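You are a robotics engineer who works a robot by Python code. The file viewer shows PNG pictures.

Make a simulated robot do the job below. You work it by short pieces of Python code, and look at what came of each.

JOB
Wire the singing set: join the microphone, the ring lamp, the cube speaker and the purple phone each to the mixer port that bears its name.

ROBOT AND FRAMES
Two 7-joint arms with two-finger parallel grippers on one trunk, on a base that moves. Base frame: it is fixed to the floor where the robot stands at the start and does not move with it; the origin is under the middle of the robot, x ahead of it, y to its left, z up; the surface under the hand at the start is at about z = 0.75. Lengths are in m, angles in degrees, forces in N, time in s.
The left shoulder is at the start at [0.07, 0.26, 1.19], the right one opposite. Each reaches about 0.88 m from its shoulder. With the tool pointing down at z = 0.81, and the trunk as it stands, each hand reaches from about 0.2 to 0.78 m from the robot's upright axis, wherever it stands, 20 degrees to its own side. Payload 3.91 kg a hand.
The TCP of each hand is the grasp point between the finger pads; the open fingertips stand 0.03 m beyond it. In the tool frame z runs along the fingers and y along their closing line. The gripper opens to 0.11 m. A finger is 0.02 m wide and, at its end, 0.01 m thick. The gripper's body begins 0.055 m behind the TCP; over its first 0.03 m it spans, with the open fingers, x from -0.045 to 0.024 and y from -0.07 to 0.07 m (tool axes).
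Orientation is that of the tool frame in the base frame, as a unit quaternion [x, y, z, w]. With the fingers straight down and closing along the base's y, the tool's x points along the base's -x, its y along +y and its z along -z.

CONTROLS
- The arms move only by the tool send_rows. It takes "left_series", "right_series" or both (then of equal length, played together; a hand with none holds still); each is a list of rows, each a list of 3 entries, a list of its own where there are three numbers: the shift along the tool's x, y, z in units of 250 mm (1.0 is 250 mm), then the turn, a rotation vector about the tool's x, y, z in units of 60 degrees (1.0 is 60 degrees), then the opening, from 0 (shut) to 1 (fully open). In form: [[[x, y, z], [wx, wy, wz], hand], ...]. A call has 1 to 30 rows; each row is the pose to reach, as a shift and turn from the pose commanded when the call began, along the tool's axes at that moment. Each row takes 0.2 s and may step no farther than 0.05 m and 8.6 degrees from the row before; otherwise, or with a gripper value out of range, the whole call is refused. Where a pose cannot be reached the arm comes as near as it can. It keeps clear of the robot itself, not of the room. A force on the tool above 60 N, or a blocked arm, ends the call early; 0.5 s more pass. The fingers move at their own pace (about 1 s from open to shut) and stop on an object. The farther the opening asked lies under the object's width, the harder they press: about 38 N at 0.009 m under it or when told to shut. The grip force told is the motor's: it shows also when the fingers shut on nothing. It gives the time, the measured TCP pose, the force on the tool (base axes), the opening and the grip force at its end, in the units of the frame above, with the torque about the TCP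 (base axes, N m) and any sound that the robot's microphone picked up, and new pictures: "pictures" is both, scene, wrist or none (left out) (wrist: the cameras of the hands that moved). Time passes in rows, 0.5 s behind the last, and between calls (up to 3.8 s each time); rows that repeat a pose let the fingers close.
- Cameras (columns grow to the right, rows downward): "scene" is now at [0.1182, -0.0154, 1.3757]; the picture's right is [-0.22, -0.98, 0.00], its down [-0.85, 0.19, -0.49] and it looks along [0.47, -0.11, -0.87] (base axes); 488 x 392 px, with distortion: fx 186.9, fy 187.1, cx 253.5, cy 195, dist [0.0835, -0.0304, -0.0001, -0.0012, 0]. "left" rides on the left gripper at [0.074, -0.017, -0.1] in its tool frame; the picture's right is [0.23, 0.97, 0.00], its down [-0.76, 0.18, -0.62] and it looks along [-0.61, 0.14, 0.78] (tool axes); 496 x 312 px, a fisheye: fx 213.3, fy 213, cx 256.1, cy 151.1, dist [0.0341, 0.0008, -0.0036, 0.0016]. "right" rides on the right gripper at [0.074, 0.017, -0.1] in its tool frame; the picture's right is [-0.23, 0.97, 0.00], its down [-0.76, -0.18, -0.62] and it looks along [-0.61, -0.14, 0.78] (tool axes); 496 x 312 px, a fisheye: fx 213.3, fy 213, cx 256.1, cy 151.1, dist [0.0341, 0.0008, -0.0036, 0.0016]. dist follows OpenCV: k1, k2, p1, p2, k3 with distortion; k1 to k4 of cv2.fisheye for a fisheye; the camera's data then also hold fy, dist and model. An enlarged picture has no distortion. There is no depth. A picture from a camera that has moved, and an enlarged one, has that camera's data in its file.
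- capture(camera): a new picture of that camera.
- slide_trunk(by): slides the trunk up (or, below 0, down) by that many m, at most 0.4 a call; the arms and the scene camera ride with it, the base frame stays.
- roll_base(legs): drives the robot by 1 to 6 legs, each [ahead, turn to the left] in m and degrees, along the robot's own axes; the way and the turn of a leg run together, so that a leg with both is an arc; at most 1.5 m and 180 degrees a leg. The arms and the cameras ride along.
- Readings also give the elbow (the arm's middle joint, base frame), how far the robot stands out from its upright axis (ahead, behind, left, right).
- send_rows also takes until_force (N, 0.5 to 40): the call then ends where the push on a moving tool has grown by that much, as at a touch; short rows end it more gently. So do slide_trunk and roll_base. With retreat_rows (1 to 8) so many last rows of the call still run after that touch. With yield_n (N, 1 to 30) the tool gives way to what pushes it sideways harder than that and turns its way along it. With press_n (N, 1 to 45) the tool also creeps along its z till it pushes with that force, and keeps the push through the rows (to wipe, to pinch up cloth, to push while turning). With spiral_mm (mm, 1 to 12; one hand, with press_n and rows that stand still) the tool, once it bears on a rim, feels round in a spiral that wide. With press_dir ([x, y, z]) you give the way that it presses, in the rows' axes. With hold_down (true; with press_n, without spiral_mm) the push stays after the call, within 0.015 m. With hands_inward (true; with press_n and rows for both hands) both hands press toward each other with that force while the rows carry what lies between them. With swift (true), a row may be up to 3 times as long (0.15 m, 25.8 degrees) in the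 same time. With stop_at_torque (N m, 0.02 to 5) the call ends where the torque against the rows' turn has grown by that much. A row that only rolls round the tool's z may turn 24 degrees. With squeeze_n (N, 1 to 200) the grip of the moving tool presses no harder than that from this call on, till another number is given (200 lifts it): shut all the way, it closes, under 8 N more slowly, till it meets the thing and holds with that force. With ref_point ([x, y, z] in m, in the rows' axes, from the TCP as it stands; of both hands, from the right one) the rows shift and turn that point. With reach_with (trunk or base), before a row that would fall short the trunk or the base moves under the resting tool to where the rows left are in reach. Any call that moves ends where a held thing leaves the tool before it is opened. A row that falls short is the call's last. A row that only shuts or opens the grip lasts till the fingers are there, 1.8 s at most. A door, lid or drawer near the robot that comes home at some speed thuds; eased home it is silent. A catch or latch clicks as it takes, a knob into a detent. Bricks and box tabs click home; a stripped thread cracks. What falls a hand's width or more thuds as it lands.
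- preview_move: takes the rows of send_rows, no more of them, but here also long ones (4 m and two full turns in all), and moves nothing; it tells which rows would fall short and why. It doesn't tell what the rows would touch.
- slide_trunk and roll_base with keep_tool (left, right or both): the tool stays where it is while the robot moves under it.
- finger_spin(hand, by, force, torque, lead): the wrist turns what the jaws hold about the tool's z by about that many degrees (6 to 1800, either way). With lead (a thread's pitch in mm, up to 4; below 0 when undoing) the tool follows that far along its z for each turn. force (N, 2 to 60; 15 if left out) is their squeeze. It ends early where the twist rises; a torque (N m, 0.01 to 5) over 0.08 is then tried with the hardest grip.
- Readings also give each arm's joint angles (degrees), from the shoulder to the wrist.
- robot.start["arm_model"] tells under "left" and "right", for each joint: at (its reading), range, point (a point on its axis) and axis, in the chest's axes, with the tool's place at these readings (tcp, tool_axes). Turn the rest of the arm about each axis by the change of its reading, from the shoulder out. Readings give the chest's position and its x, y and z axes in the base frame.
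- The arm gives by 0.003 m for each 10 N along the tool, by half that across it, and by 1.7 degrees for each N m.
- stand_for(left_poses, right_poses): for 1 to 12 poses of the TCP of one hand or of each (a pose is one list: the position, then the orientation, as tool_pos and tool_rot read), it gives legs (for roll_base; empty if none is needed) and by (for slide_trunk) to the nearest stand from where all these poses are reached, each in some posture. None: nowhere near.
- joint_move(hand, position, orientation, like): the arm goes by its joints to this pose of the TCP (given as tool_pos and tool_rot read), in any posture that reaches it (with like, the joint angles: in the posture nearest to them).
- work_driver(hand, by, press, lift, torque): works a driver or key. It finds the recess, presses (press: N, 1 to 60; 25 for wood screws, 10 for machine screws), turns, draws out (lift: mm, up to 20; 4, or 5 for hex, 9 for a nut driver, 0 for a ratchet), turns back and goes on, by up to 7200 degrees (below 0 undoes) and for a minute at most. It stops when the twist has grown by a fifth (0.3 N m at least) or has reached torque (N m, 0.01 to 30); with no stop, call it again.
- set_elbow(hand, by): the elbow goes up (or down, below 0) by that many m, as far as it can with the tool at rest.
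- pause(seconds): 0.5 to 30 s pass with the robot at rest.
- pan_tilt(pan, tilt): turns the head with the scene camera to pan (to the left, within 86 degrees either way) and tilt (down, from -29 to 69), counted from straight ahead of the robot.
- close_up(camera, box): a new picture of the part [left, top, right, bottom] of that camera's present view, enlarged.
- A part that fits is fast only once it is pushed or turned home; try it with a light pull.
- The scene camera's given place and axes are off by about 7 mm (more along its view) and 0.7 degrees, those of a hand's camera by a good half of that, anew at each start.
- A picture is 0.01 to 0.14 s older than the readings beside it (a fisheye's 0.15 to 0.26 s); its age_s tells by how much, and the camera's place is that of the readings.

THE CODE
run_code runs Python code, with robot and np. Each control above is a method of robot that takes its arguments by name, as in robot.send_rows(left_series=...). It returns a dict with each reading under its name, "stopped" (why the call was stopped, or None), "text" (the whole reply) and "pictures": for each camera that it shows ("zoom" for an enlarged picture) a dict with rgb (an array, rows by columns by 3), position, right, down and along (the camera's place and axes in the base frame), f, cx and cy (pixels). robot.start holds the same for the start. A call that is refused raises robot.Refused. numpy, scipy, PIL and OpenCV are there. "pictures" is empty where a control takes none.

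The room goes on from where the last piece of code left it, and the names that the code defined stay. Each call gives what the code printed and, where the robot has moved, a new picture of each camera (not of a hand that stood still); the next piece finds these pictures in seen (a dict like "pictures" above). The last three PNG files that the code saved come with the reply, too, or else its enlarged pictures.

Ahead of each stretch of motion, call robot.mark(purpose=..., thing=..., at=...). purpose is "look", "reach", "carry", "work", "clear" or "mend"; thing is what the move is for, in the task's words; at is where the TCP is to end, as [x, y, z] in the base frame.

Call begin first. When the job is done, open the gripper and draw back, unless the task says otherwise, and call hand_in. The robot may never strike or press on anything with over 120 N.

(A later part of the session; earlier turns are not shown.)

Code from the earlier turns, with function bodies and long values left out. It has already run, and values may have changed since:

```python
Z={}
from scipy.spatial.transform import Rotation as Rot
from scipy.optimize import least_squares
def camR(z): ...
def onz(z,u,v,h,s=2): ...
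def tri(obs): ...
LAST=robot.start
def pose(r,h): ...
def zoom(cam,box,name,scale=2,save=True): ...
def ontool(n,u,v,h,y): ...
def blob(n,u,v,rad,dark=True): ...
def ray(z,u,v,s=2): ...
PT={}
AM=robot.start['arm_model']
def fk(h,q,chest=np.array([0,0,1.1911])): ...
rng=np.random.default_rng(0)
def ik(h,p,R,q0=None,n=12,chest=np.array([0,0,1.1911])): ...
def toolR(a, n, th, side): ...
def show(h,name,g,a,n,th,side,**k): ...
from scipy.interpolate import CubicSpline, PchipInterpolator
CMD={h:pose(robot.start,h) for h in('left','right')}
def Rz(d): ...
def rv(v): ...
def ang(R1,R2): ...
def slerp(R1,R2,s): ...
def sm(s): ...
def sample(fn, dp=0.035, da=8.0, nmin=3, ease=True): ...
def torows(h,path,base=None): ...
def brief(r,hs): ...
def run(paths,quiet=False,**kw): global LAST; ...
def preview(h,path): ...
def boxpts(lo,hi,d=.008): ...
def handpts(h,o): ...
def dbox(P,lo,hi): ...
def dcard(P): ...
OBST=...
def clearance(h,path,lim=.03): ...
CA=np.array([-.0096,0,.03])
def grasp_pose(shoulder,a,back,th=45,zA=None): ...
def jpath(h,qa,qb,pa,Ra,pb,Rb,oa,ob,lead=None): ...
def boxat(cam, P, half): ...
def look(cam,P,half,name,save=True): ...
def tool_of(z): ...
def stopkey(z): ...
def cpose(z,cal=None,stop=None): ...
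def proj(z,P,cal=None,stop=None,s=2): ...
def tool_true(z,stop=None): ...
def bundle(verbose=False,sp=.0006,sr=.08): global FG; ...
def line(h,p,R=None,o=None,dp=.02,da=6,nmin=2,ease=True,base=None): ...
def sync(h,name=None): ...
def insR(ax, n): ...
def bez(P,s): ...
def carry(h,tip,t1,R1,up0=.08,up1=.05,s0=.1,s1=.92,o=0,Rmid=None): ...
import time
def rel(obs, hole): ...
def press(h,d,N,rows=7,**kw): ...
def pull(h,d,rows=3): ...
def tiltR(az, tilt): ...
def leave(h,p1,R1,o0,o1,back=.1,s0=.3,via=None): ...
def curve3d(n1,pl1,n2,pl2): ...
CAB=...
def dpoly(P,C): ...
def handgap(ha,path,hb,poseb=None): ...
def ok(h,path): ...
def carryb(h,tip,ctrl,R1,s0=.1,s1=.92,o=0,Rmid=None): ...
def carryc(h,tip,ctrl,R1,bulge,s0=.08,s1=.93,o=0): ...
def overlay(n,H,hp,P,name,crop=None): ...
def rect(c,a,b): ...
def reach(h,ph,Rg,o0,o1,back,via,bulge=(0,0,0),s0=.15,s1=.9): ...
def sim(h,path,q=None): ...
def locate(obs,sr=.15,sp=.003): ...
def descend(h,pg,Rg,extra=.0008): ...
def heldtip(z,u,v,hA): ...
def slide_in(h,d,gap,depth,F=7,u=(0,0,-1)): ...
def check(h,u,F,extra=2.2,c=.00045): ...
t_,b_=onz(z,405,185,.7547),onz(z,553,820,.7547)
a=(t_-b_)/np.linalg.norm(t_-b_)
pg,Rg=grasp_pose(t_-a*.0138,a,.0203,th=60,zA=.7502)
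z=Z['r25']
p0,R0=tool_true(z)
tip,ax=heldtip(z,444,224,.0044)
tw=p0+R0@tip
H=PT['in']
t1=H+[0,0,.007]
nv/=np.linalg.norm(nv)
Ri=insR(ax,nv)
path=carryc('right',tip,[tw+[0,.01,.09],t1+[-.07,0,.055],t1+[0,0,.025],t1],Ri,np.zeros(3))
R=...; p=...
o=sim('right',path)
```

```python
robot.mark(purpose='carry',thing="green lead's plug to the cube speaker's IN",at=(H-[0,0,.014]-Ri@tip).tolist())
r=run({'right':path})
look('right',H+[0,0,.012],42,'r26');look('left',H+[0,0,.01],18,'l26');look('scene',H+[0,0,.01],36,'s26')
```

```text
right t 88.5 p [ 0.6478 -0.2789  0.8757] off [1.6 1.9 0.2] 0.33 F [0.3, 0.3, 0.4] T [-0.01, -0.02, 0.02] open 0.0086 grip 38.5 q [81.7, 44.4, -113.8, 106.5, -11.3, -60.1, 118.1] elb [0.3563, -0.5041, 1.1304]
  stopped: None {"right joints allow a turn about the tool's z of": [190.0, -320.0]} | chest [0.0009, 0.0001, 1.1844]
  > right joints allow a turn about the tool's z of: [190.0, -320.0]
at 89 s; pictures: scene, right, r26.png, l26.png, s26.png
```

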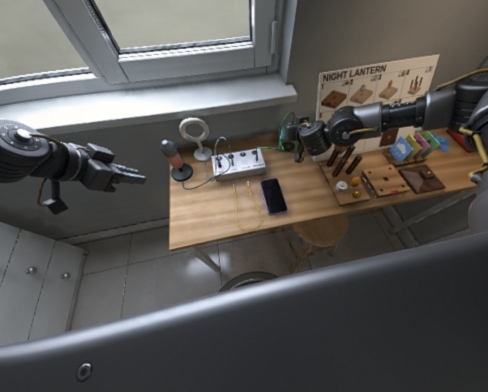

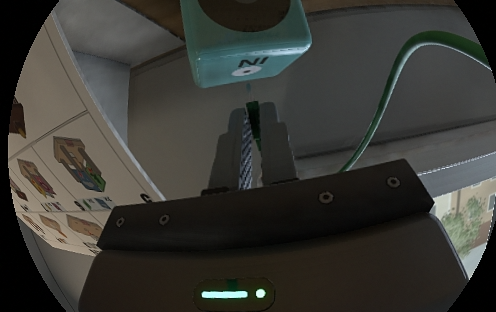

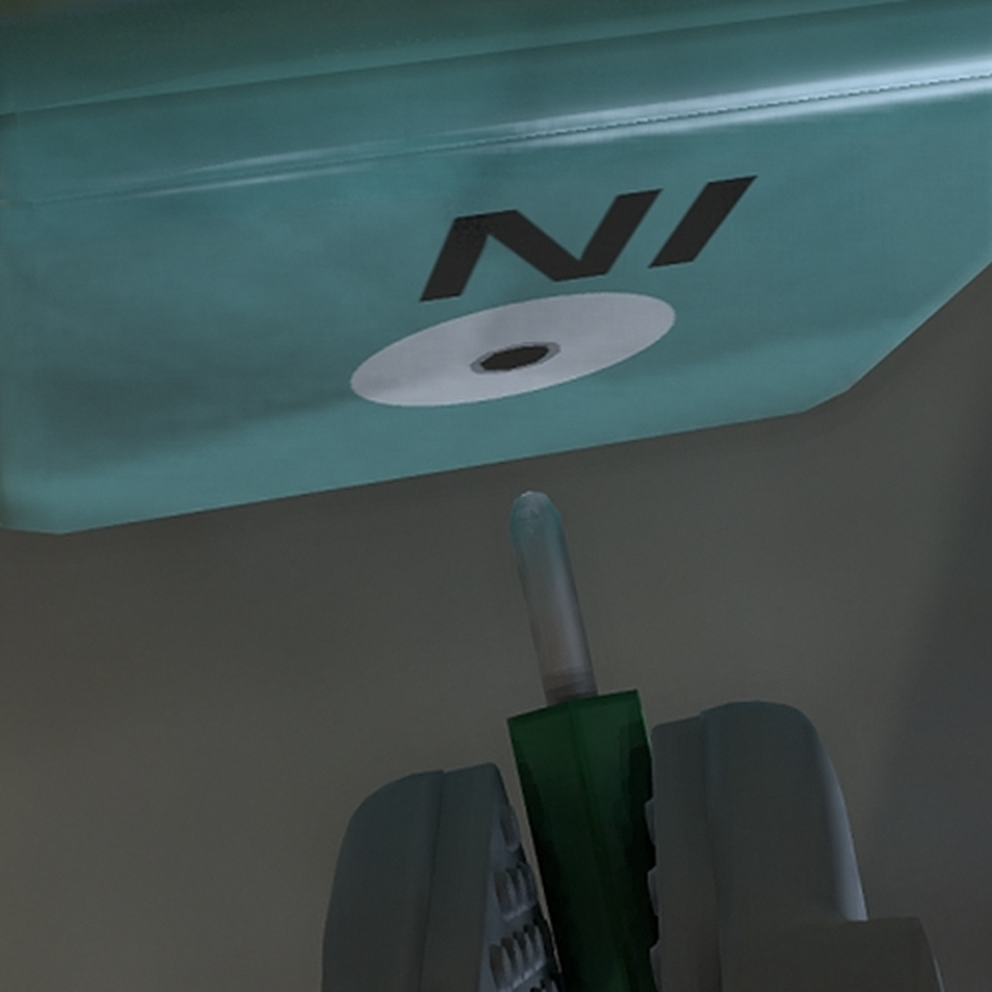

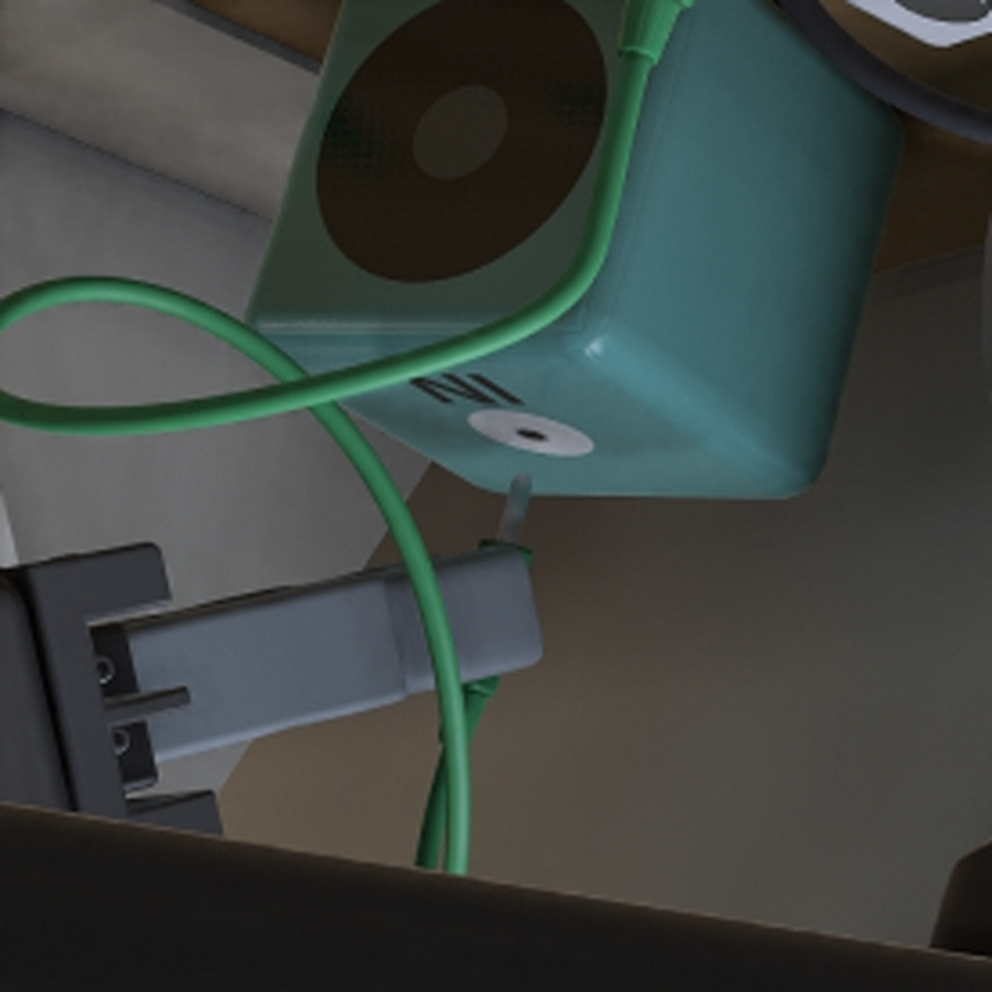

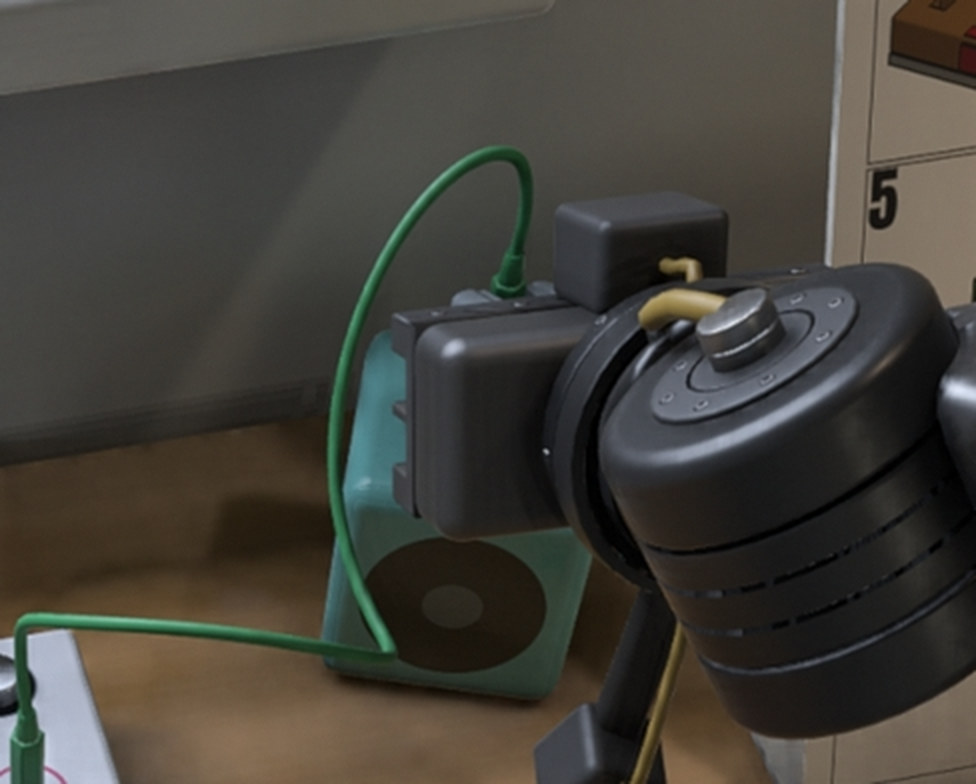

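```python
t=rel([('r26',(515,357.5),(531,495)),('l26',(531.5,434),(522.5,476))],H)
d=t-H
if np.linalg.norm(d[:2])<.004:
    robot.mark(purpose='work',thing="green lead's plug into the cube speaker's IN",at=(CMD['right'][0]-[0,0,.022]).tolist())
    r=slide_in('right',[-d[0],-d[1],0],d[2],.015,F=6)
    look('right',H+[0,0,.008],36,'r27');look('left',H+[0,0,.01],18,'l27')
```

```text
r26 hole off px [-48.5 -11.9]
l26 hole off px [-6.7  5.8]
rel mm [ 0.97 -0.9   7.87] [np.float64(0.4), np.float64(0.4)]
right t 91.0 p [ 0.646  -0.2777  0.8626] off [0. 0. 0.] 0.0 F [-1.1, -1.9, 1.3] T [-0.05, -0.02, -0.03] open 0.0086 grip 37.5 q [80.4, 43.3, -116.6, 104.8, -5.3, -60.4, 115.1] elb [0.3593, -0.4968, 1.1254]
  stopped: stopped in row 10 (right hand): the force on the tool changed by as much as was asked; the commanded pose now lies on the row's line, as far along as the tool got {"right joints allow a turn about the tool's z of": [180.0, -310.0], 'stopped in row 10 (right hand)': "the force on the tool changed by as much as was asked; the commanded pose now lies on the row's line, as far along as the tool got"} | chest [-0.0001, 0.0002, 1.1869]
  > right joints allow a turn about the tool's z of: [180.0, -310.0]
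at 91 s; pictures: scene, right, r27.png, l27.png
```

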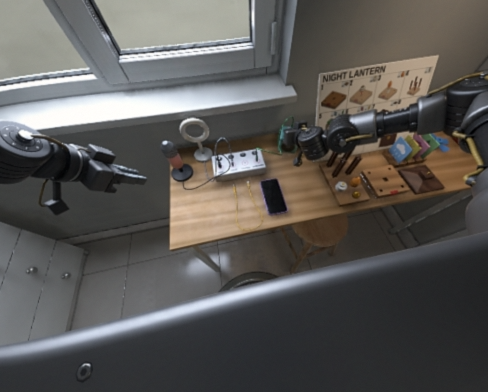

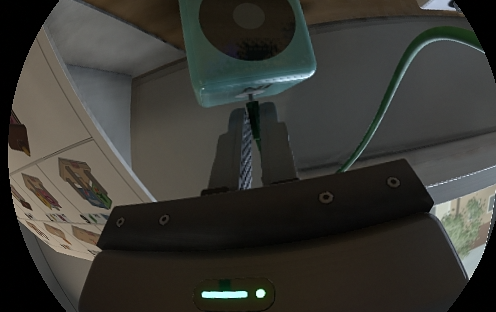

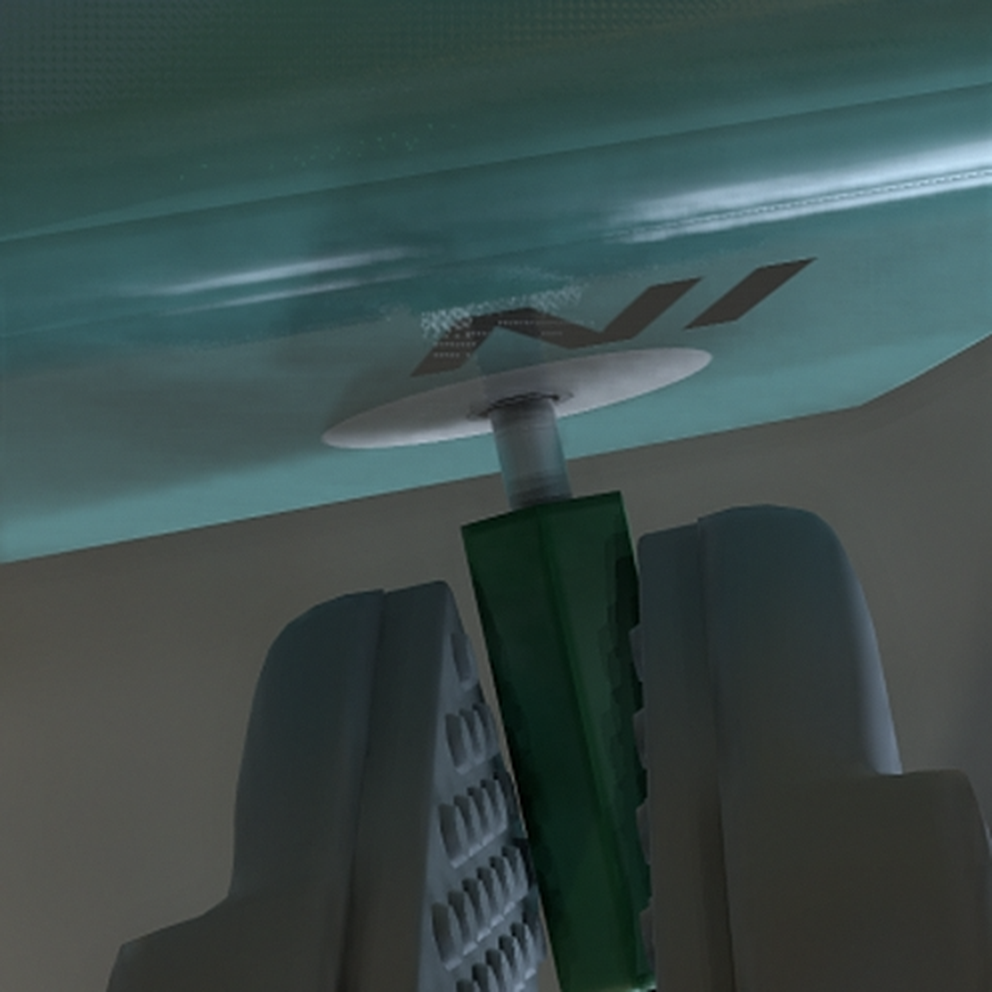

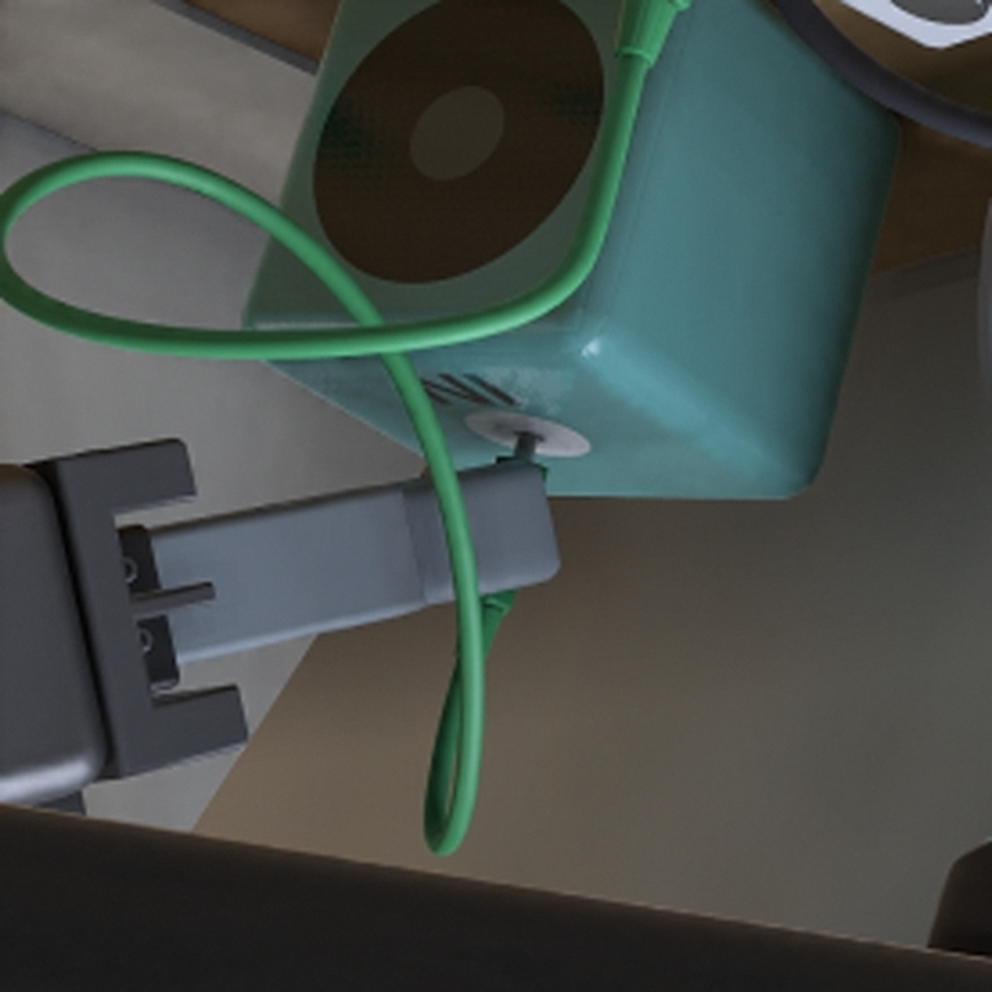

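```python
r=press('right',np.array([0,0,-1])-.02*nv,17,rows=6)
look('right',H+[0,0,.008],36,'r28')
if r.get('heard'):
    p,R=CMD['right'];F=r['right_wrist_force'][2];e=F*.0003
    ds=[e*.35,e*.7,e]+[e+.0007*(i+1) for i in range(9)]
    r=run({'right':[(p+np.array([0,0,x]),R,0) for x in ds]},until_force=2)
    look('right',H+[0,0,.008],36,'r29');look('left',H+[0,0,-.02],22,'l29')
```

```text
right t 92.5 p [ 0.6449 -0.2792  0.8554] off [0. 0. 0.] 0.0 F [-1.9, -3.7, 10.9] T [-0.13, -0.23, -0.1] open 0.0086 grip 38.0 q [79.7, 43.0, -117.8, 103.9, -1.7, -59.9, 113.2] elb [0.358, -0.498, 1.1235]
  stopped: None {'left_mean force': [0.06, -0.08, 0.3], 'right_mean force': [-1.55, -3.15, 9.1], "right joints allow a turn about the tool's z of": [180.0, -310.0], 'heard': 'snap'} | chest [-0.0017, 0.0002, 1.1872]
  > left_mean force: [0.06, -0.08, 0.3]
  > right_mean force: [-1.55, -3.15, 9.1]
  > right joints allow a turn about the tool's z of: [180.0, -310.0]
  > heard: snap
right t 94.8 p [ 0.6453 -0.2791  0.8557] off [0. 0. 0.] 0.0 F [-1.0, -1.6, 0.5] T [-0.06, -0.05, -0.01] open 0.0086 grip 37.9 q [79.6, 43.2, -116.6, 104.2, -4.0, -59.8, 114.1] elb [0.3573, -0.4995, 1.12]
  stopped: stopped in row 9 (right hand): the force on the tool changed by as much as was asked; the commanded pose now lies on the row's line, as far along as the tool got {"right joints allow a turn about the tool's z of": [180.0, -310.0], 'stopped in row 9 (right hand)': "the force on the tool changed by as much as was asked; the commanded pose now lies on the row's line, as far along as the tool got"} | chest [0.0004, -0.0012, 1.1885]
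  > right joints allow a turn about the tool's z of: [180.0, -310.0]
at 95 s; pictures: scene, right, r28.png, r29.png, l29.png
```

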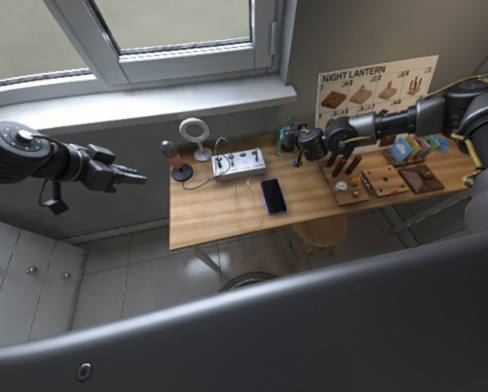

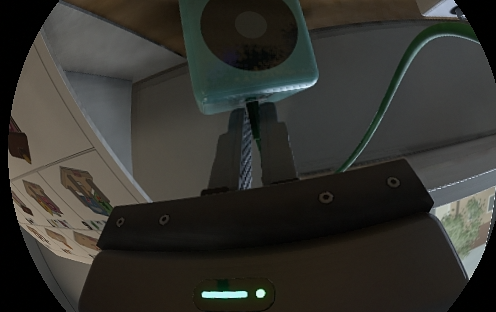

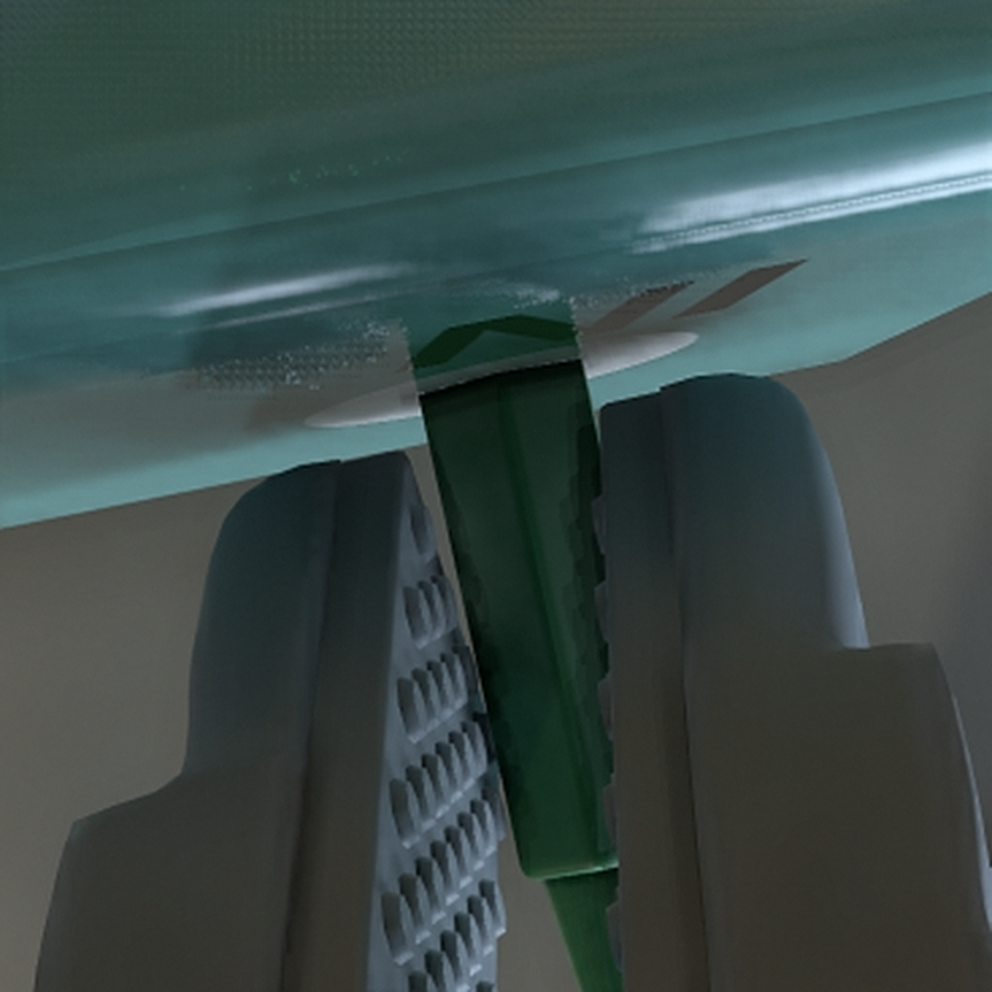

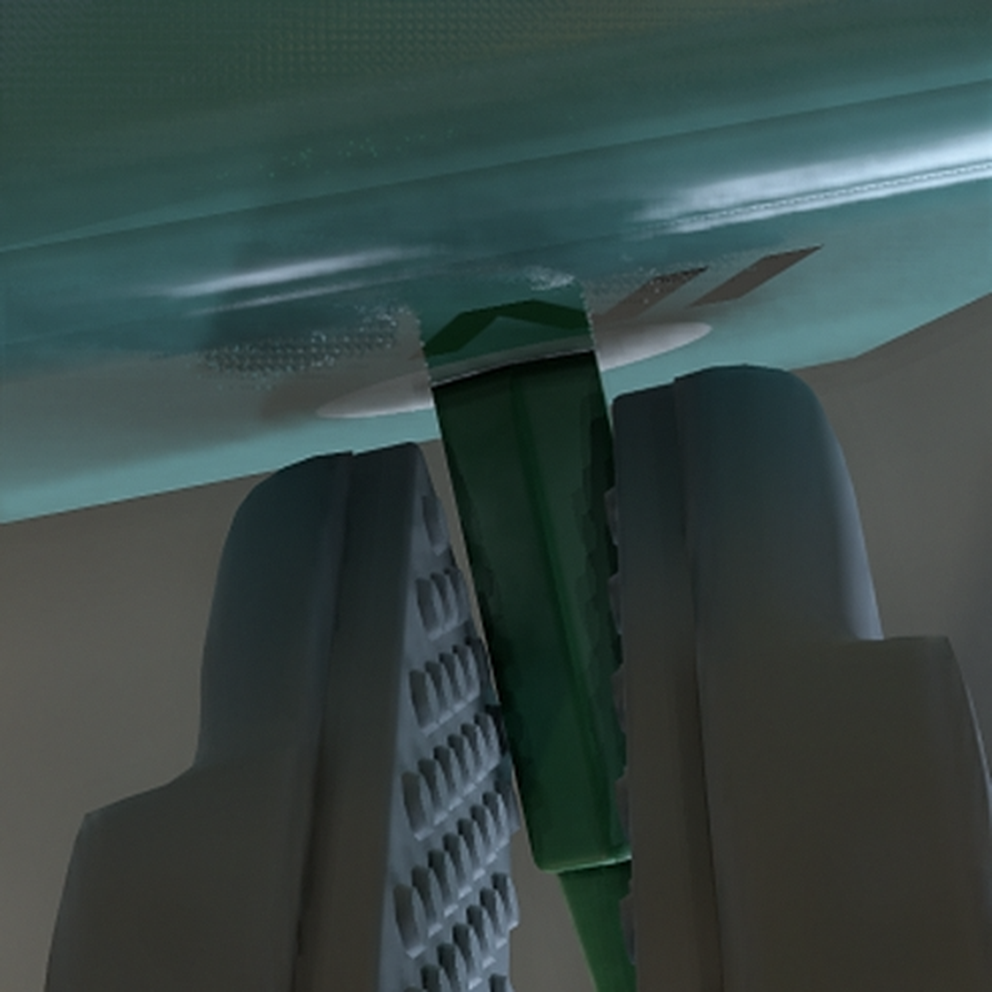

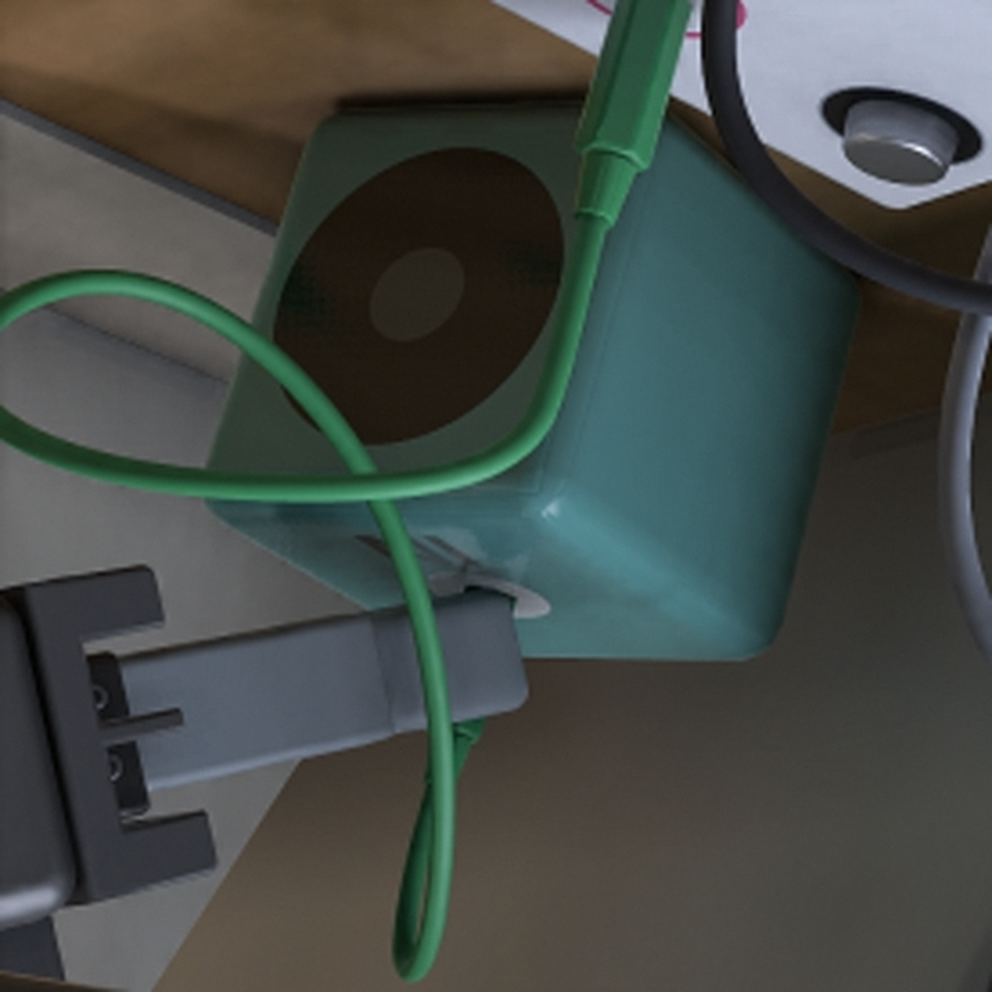

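```python
pl=[(128,246),(140,350),(141,440),(138,540),(155,612),(200,660),(270,678),(350,662),(420,618),(457,560),(445,495),(400,420),(345,325),(310,235),(296,170)]
C=np.array([onz(Z['s_phone'],u,v,.752) for u,v in pl]);t=np.r_[0,np.cumsum(np.linalg.norm(np.diff(C,axis=0),axis=1))];D=CubicSpline(t,C)(np.linspace(0,t[-1],300));print('yellow length',np.linalg.norm(np.diff(D,axis=0),axis=1).sum(),D[:,0].min())
look('scene',[.375,-.155,.755],30,'s30');look('left',[.44,-.15,.755],36,'l30');zoom('scene',[195,110,335,222],'s30b')
```

```text
yellow length 0.37104234505007333 0.33464562780214496
at 95 s; pictures: s30.png, l30.png, s30b.png
```

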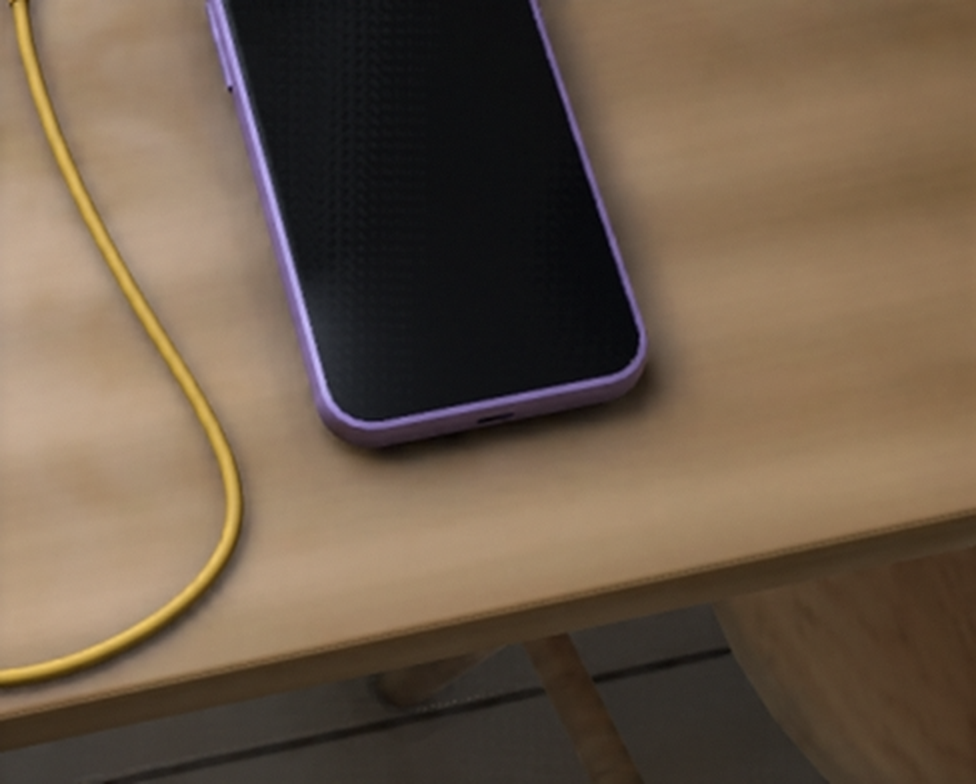

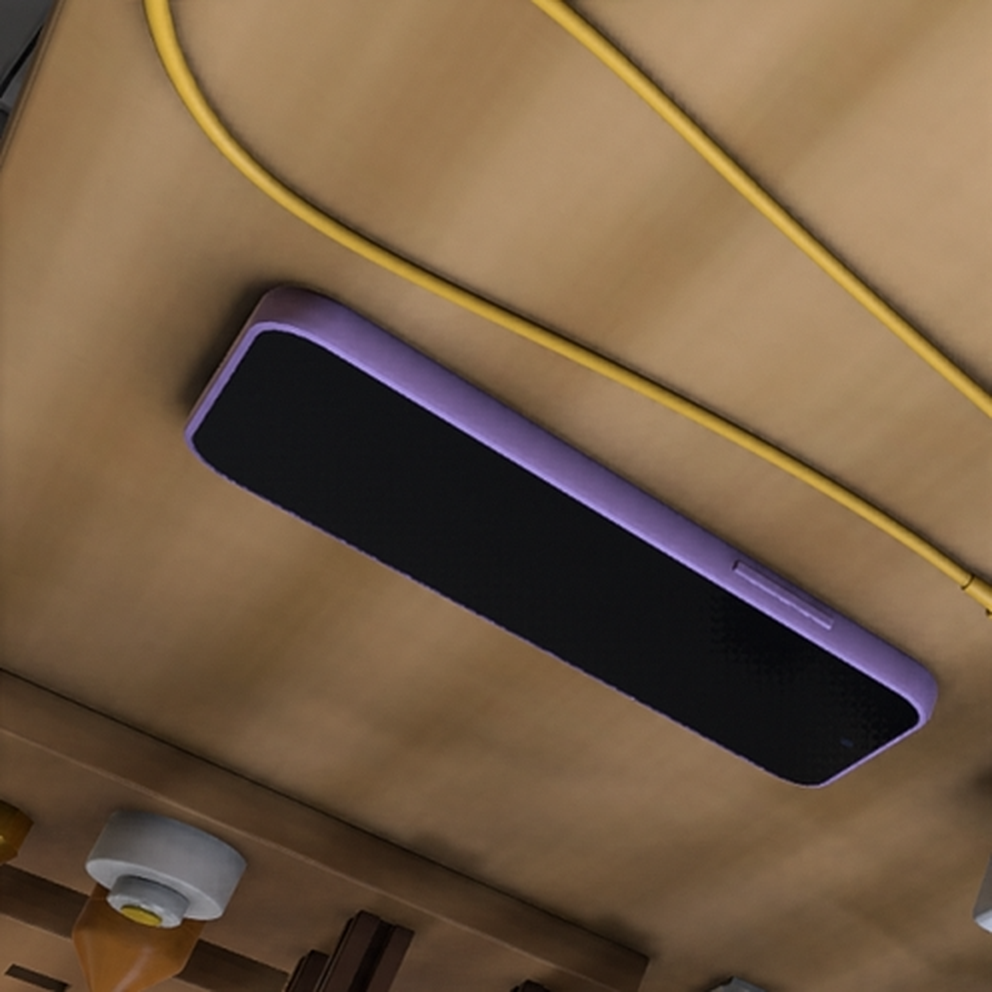

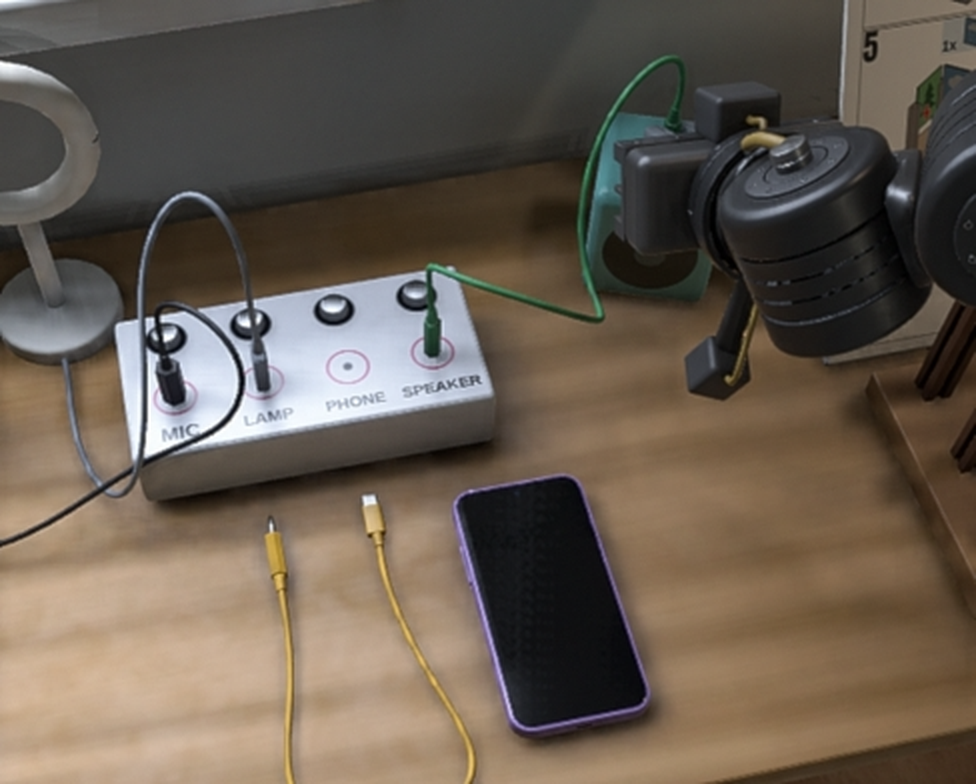

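```python
z=Z['r9_y'];print('usbc',[onz(z,u,v,h) for u,v,h in((566,361,.7542),(638,345,.7542),(582,413,.756),(662,396,.756),(615,566,.756),(701,549,.756))])
print('phone',[onz(Z['s_phone'],u,v,.7597) for u,v in((431,130),(518,450),(660,100),(755,400),(570,486),(720,459))],'port',onz(Z['s_phone'],652,482,.755),onz(Z['s30'],494,418,.755))
def tiltG(a,th):
    return toolR(a,[0,0,1],th,-1)
CB=np.array([.0096,0,.03])
def grasp_pose2(shoulder,a,back,th,zA):
    a=np.array([a[0],a[1],0.]);a/=np.linalg.norm(a);R=tiltG(a,th);A=np.array(shoulder,float)-a*back;A[2]=zA;return A-R@CB,R
CAB[1]=np.array([[.591,-.125,.83],[.587,-.127,.857],[.575,-.145,.858],[.56,-.19,.84],[.562,-.225,.83],[.6,-.235,.84],[.635,-.24,.87],[.66,-.26,.91],[.672,-.28,.89],[.672,-.282,.865]])
curve3d('s30b',[(432,270),(480,288),(540,309),(598,318),(586,260),(587,190),(615,110),(670,60)],'l29',[(597,222),(570,350),(520,455),(400,490),(200,487),(50,455),(0,420),(0,320),(100,280),(230,325),(340,430),(400,540),(432,680),(440,830),(420,970)])
ca=np.array([.9995,-.032,0]);csh=np.array([.5249,-.0755,.753])
pg,Rg=grasp_pose2(csh,ca,.0152,60,.7502);ph=pg+[-.004,0,.028]
CMD['right']=(H-[0,0,.014]-Ri@tip,Ri);pS,RS=CMD['right'];print(pS,LAST['right_tool_pos'])
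path=reach('right',ph,Rg,.022,.026,.12,[np.array([.47,-.25,.93]),ph+[-.03,0,.07]],(0,0,0),s0=.15,s1=.9)
for p,R,o in path[::2]: print(p,R[:,2])
PORT=np.array([.3695,-.1545,.755]);pin,Rin=grasp_pose2(PORT,[1,-.012,0],.0152,60,.7522)
print(len(path),ok('right',path+[(pg,Rg,.026)]));clearance('right',path[3:],.04)
print('whole',ok('right',path[::2]+[(pg,Rg,0),(pg+[-.03,0,.02],Rg,0),(pin+[-.015,.03,.02],Rin,0),(pin-[.015,0,0],Rin,0),(pin+[.006,0,0],Rin,0),(pin-[.04,0,-.06],Rin,0)]))
o=sim('right',path+line('right',pg,Rg,base=path[-1][:2])+line('right',pin-[.015,0,0],Rin,base=(pg,Rg)));print(o[len(path)],o[-1])
```

```text
usbc [array([ 0.5309, -0.071 ,  0.7542]), array([ 0.5306, -0.0784,  0.7542]), array([ 0.5235, -0.0702,  0.756 ]), array([ 0.5233, -0.0783,  0.756 ]), array([ 0.5057, -0.0694,  0.756 ]), array([ 0.5054, -0.0779,  0.756 ])]
phone [array([ 0.4982, -0.1184,  0.7597]), array([ 0.3854, -0.1178,  0.7597]), array([ 0.4933, -0.1919,  0.7597]), array([ 0.3859, -0.19  ,  0.7597]), array([ 0.3711, -0.1297,  0.7597]), array([ 0.37  , -0.1744,  0.7597])] port [ 0.3691 -0.1542  0.755 ] [ 0.3691 -0.1543  0.755 ]
(432, 270) [array([ 0.592, -0.125,  0.856]), array([ 0.578, -0.122,  0.872]), array([ 0.573, -0.121,  0.877])]
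(480, 288) [array([ 0.608, -0.156,  0.818]), array([ 0.557, -0.141,  0.877]), array([ 0.572, -0.146,  0.858])]
(540, 309) [array([ 0.544, -0.169,  0.869]), array([ 0.568, -0.178,  0.84 ])]
(598, 318) [array([ 0.552, -0.204,  0.844]), array([ 0.562, -0.209,  0.832])]
(586, 260) [array([ 0.648, -0.232,  0.781]), array([ 0.582, -0.205,  0.855]), array([ 0.602, -0.214,  0.832])]
(587, 190) [array([ 0.63 , -0.22 ,  0.855])]
(615, 110) [array([ 0.654, -0.238,  0.885])]
(670, 60) [array([ 0.675, -0.274,  0.893])]
[ 0.6462 -0.2808  0.8545] [0.6453, -0.2791, 0.8557]
[ 0.6377 -0.2803  0.8594] [ 0.8615 -0.0431 -0.5059]
[ 0.5984 -0.2755  0.8801] [ 0.8615 -0.0431 -0.5059]
[ 0.5546 -0.2606  0.8976] [ 0.8348 -0.0405 -0.5491]
[ 0.5171 -0.2296  0.9041] [ 0.7709 -0.0349 -0.636 ]
[ 0.4938 -0.1868  0.8973] [ 0.6865 -0.0284 -0.7266]
[ 0.4838 -0.1415  0.88  ] [ 0.6015 -0.0225 -0.7986]
[ 0.4846 -0.1     0.8532] [ 0.5273 -0.0177 -0.8495]
[ 0.4953 -0.0759  0.8181] [ 0.4997 -0.016  -0.866 ]
16 every row is in reach
clearance {('fing', 'grcable'): (0.0225, 0), ('fing', 'table'): (0.0282, 12), ('fing', 'mixer'): (0.0329, 12), ('fing', 'phone'): (0.0277, 12), ('body', 'miccable'): (0.03, 12)}
whole right hand would fall short: row 14 (row 14: joint 4 at its end (1 is at the shoulder); short by 0.03 m and 0.0 degrees; the last pose is in reach with the trunk moved by 0.05 m; with reach_with the robot looks for a place from which the rows are in reach)
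(array([ 72.2384,   9.8615, -97.6979, 104.737 , -84.    , -49.8112, 172.    ]), array([ 0.4288, -0.2946,  1.0726]), np.float64(0.05346263450061607)) (array([  83.2912,  -23.    , -147.    ,  137.7542,  -84.    ,  -64.0709,  172.    ]), array([ 0.4061, -0.0967,  1.1249]), np.float64(0.32829603184358896))
at 95 s; pictures: scene
```

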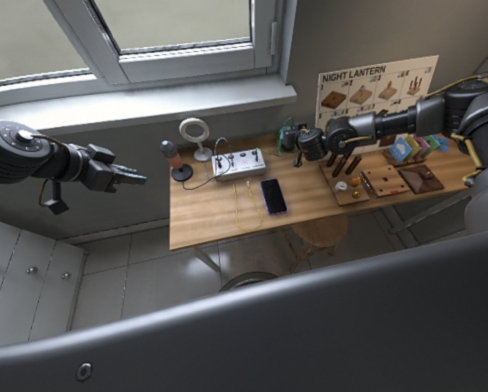

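```python
def hold_pose(x,tilt,yaw=-.6):
    R=Rz(yaw)@tiltR(0,-tilt);A=np.array([x,-.1548,.7515]);return A-R@np.array([0,0,.03])+[0,0,.0096*np.sin(np.radians(abs(tilt)))],R
pH,RH=hold_pose(.44,12);print(pH,RH)
for dz in(0,.06):
    ch=np.array([0,0,1.189+dz]);print('trunk',dz)
    for nm,h,p,R in(('grasp','right',pg,Rg),('pre','right',pin-[.015,0,0],Rin),('in','right',pin,Rin),('hold','left',pH,RH)):
        s=ik(h,p,R,n=8,chest=ch);print(nm,[(round(x[0]),np.round(x[1]),np.round(x[2],2)) for x in s[:1]+s[-1:]])
```

```text
[ 0.4462 -0.1549  0.7828] [[-0.9781  0.0105 -0.2079]
 [ 0.0102  0.9999  0.0022]
 [ 0.2079  0.     -0.9781]]
trunk 0
grasp [(19, array([ 22.,  10., -48., 108.,  -0., -96.,  50.]), array([ 0.23, -0.3 ,  0.85])), (19, array([ 24.,  12., -55., 108.,  16., -96.,  41.]), array([ 0.24, -0.31,  0.85]))]
pre [(6, array([  17.,   34.,  -69.,  138.,   -4., -102.,   77.]), array([ 0.18, -0.45,  0.88])), (6, array([  15.,   34.,  -66.,  138.,   -6., -101.,   76.]), array([ 0.17, -0.45,  0.87]))]
in [(8, array([  20.,   35.,  -72.,  136.,    4., -100.,   72.]), array([ 0.19, -0.45,  0.89])), (8, array([   7.,   29.,  -52.,  136.,  -12., -100.,   70.]), array([ 0.13, -0.42,  0.85]))]
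hold []
trunk 0.06
grasp [(30, array([ 21.,  12., -57., 100.,  22., -85.,  38.]), array([ 0.22, -0.31,  0.9 ])), (30, array([ 22.,  13., -50., 100., -15., -85.,  68.]), array([ 0.23, -0.32,  0.91]))]
pre []
in [(17, array([ 24.,  36., -80., 127.,  -6., -90.,  88.]), array([ 0.21, -0.46,  0.96])), (0, array([-18., -23., -18., 126.,  73., -60., -75.]), array([-0.01, -0.1 ,  0.91]))]
hold []
at 95 s; pictures: none, as the robot has not moved
```

```python
def ik2(h,p,R,n=30,chest=np.array([0,0,1.189])):
    lim=np.array(AM[h]['range'],float);out=[]
    for k in range(n):
        def res(q):
            P,Rr=fk(h,q,chest)[:2];return np.r_[(p-P)*1000,200*Rot.from_matrix(R@Rr.T).as_rotvec(),.15*((q-lim.mean(1))/(np.ptp(lim,axis=1)/2))**7]
        s=least_squares(res,rng.uniform(lim[:,0],lim[:,1]),bounds=(lim[:,0],lim[:,1]),max_nfev=40)
        if np.linalg.norm(s.fun[:6])<.7: out.append((min((s.x-lim[:,0]).min(),(lim[:,1]-s.x).min()),s.x,fk(h,s.x,chest)[2][3]))
    out.sort(key=lambda s:-s[0]);return out
t0=time.time()
for tilt in(0,12):
  for flip in(0,180):
    R=Rz(-.6)@tiltR(0,-tilt)@Rz(flip);p=hold_pose(.44,tilt)[0]
    s=ik2('left',p,R,n=8);print(tilt,flip,[(round(x[0]),np.round(x[1]),np.round(x[2],2)) for x in s[:1]+s[-1:]])
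    print(robot.stand_for(left_poses=[list(map(float,p))+list(map(float,Rot.from_matrix(R).as_quat()))])['text'].replace('\n',' '))
print(time.time()-t0)
```

```text
0 0 []
legs: [[0.0, -15.0]] by: 0.0
0 180 []
legs: [[0.0, -90.0], [0.075, 0.0], [0.0, 90.0]] by: 0.0
12 0 []
legs: [[0.0, -15.0]] by: -0.1
12 180 []
legs: [[0.0, -90.0], [0.075, 0.0], [0.0, 90.0]] by: -0.1
6.424255609512329
at 95 s; pictures: scene
```

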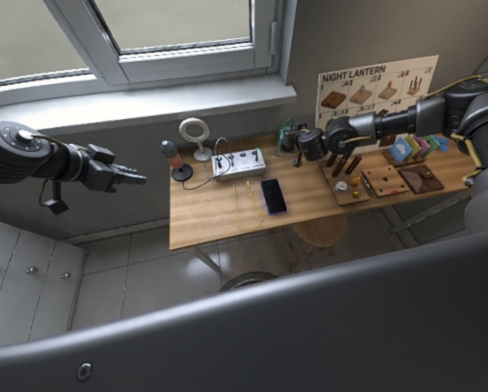

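```python
def fmt(s): return [(round(x[0]),np.round(x[1]),np.round(x[2],2)) for x in s[:1]]
print('left as plug hand')
for th in(60,75,90):
    a_,b_=grasp_pose2(csh,ca,.0152,th,.7502),grasp_pose2(PORT,[1,-.012,0],.0152,th,.7522)
    print(th,fmt(ik2('left',*a_,n=5)),fmt(ik2('left',*b_,n=5)))
print('right as holder',fmt(ik2('right',pH,RH,n=5)),fmt(ik2('right',pH,RH@Rz(180),n=5)))
for turn in(-15,-22):
    T=Rz(-turn);print('turn',turn)
    for nm,h,p,R in(('grasp','right',pg,Rg),('pre','right',pin-[.015,0,0],Rin),('hold','left',pH,RH)):
        print('  ',nm,fmt(ik2(h,T@p,T@R,n=5)))
```

```text
left as plug hand
60 [(19, array([ 32.,  -4., -64.,  90.,   7., -94.,  56.]), array([0.28, 0.2 , 0.88]))] []
75 [(10, array([  30.,  -13.,  -51.,   81.,   21., -101.,   30.]), array([0.27, 0.15, 0.88]))] [(5, array([  20.,  -18.,  -62.,   92.,  -11., -110.,   73.]), array([0.2 , 0.12, 0.86]))]
90 [(3, array([  34.,  -20.,  -41.,   67.,   30., -108.,   14.]), array([0.29, 0.11, 0.92]))] [(0, array([  22.,  -22.,  -60.,   84.,   23., -115.,   40.]), array([0.21, 0.1 , 0.88]))]
right as holder [] [(12, array([  82.,   20., -109.,   97.,  -72.,    2.,  -13.]), array([ 0.43, -0.36,  1.13]))]
turn -15
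   grasp [(19, array([ 27.,  -4., -49.,  94., -25., -90.,  62.]), array([ 0.26, -0.21,  0.86]))]
   pre [(15, array([  4.,  12., -43., 129., -28., -99.,  58.]), array([ 0.12, -0.32,  0.82]))]
   hold []
turn -22
   grasp [(14, array([ 29.,  -9., -55.,  88., -16., -86.,  53.]), array([ 0.26, -0.18,  0.87]))]
   pre [(18, array([ 16.,  15., -64., 124.,  -1., -97.,  46.]), array([ 0.19, -0.33,  0.83]))]
   hold [(13, array([  93.,   -2., -130.,   85.,  -46.,   18., -159.]), array([0.45, 0.22, 1.19]))]
at 95 s; pictures: none, as the robot has not moved
```

```python
pS,RS=CMD['right'];pw=pS-RS[:,2]*.085
path=[(pS,RS,.024)]*3+line('right',pw,o=.026,dp=.025)
path=[(p,R,.025) for p,R,o in path]
print(ok('right',path))
robot.mark(purpose='clear',thing="green lead's plug in the cube speaker",at=(pw+[0,0,.07]).tolist())
r=run({'right':path})
c0=LAST['chest position'][2]
LAST=robot.slide_trunk(by=.07);dz=LAST['chest position'][2]-c0;print(dz)
for h in CMD: CMD[h]=(CMD[h][0]+[0,0,.07],CMD[h][1])
brief(LAST,['left','right'])
look('right',H+[0,0,.01],50,'r31');zoom('scene',[195,110,335,222],'s31')
```

```text
every row is in reach
right t 97.0 p [ 0.5737 -0.2746  0.8998] off [0.7 2.5 2.3] 0.41 F [0.9, -0.3, 0.4] T [0.01, -0.02, 0.02] open 0.0247 grip 0.1 q [80.3, 50.1, -111.7, 122.5, -13.9, -71.5, 118.4] elb [0.3288, -0.5334, 1.1314]
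  stopped: None {"right joints allow a turn about the tool's z of": [190.0, -320.0]} | chest [0.0004, -0.0009, 1.1884]
  > right joints allow a turn about the tool's z of: [190.0, -320.0]
0.06900000000000017
left t 98.4 p [0.4605 0.2293 1.0496] off [ 0.5 -0.7 -0.4] 0.23 F [0.0, 0.2, 0.7] T [0.02, -0.01, 0.02] open 0.024 grip 0.1 q [90.5, 55.4, -83.8, 133.9, -68.2, -9.6, 117.4] elb [0.3106, 0.5557, 1.2598]
right t 98.4 p [ 0.5743 -0.2721  0.9679] off [1.3 5.  0.4] 0.35 F [0.3, -0.4, 0.4] T [0.02, 0.0, 0.01] open 0.0247 grip 0.0 q [80.8, 49.7, -112.5, 122.4, -14.1, -71.5, 119.2] elb [0.3306, -0.5315, 1.2042]
  stopped: None  | chest [0.0007, -0.0004, 1.2574]
at 98 s; pictures: scene, right, left, r31.png, s31.png
```

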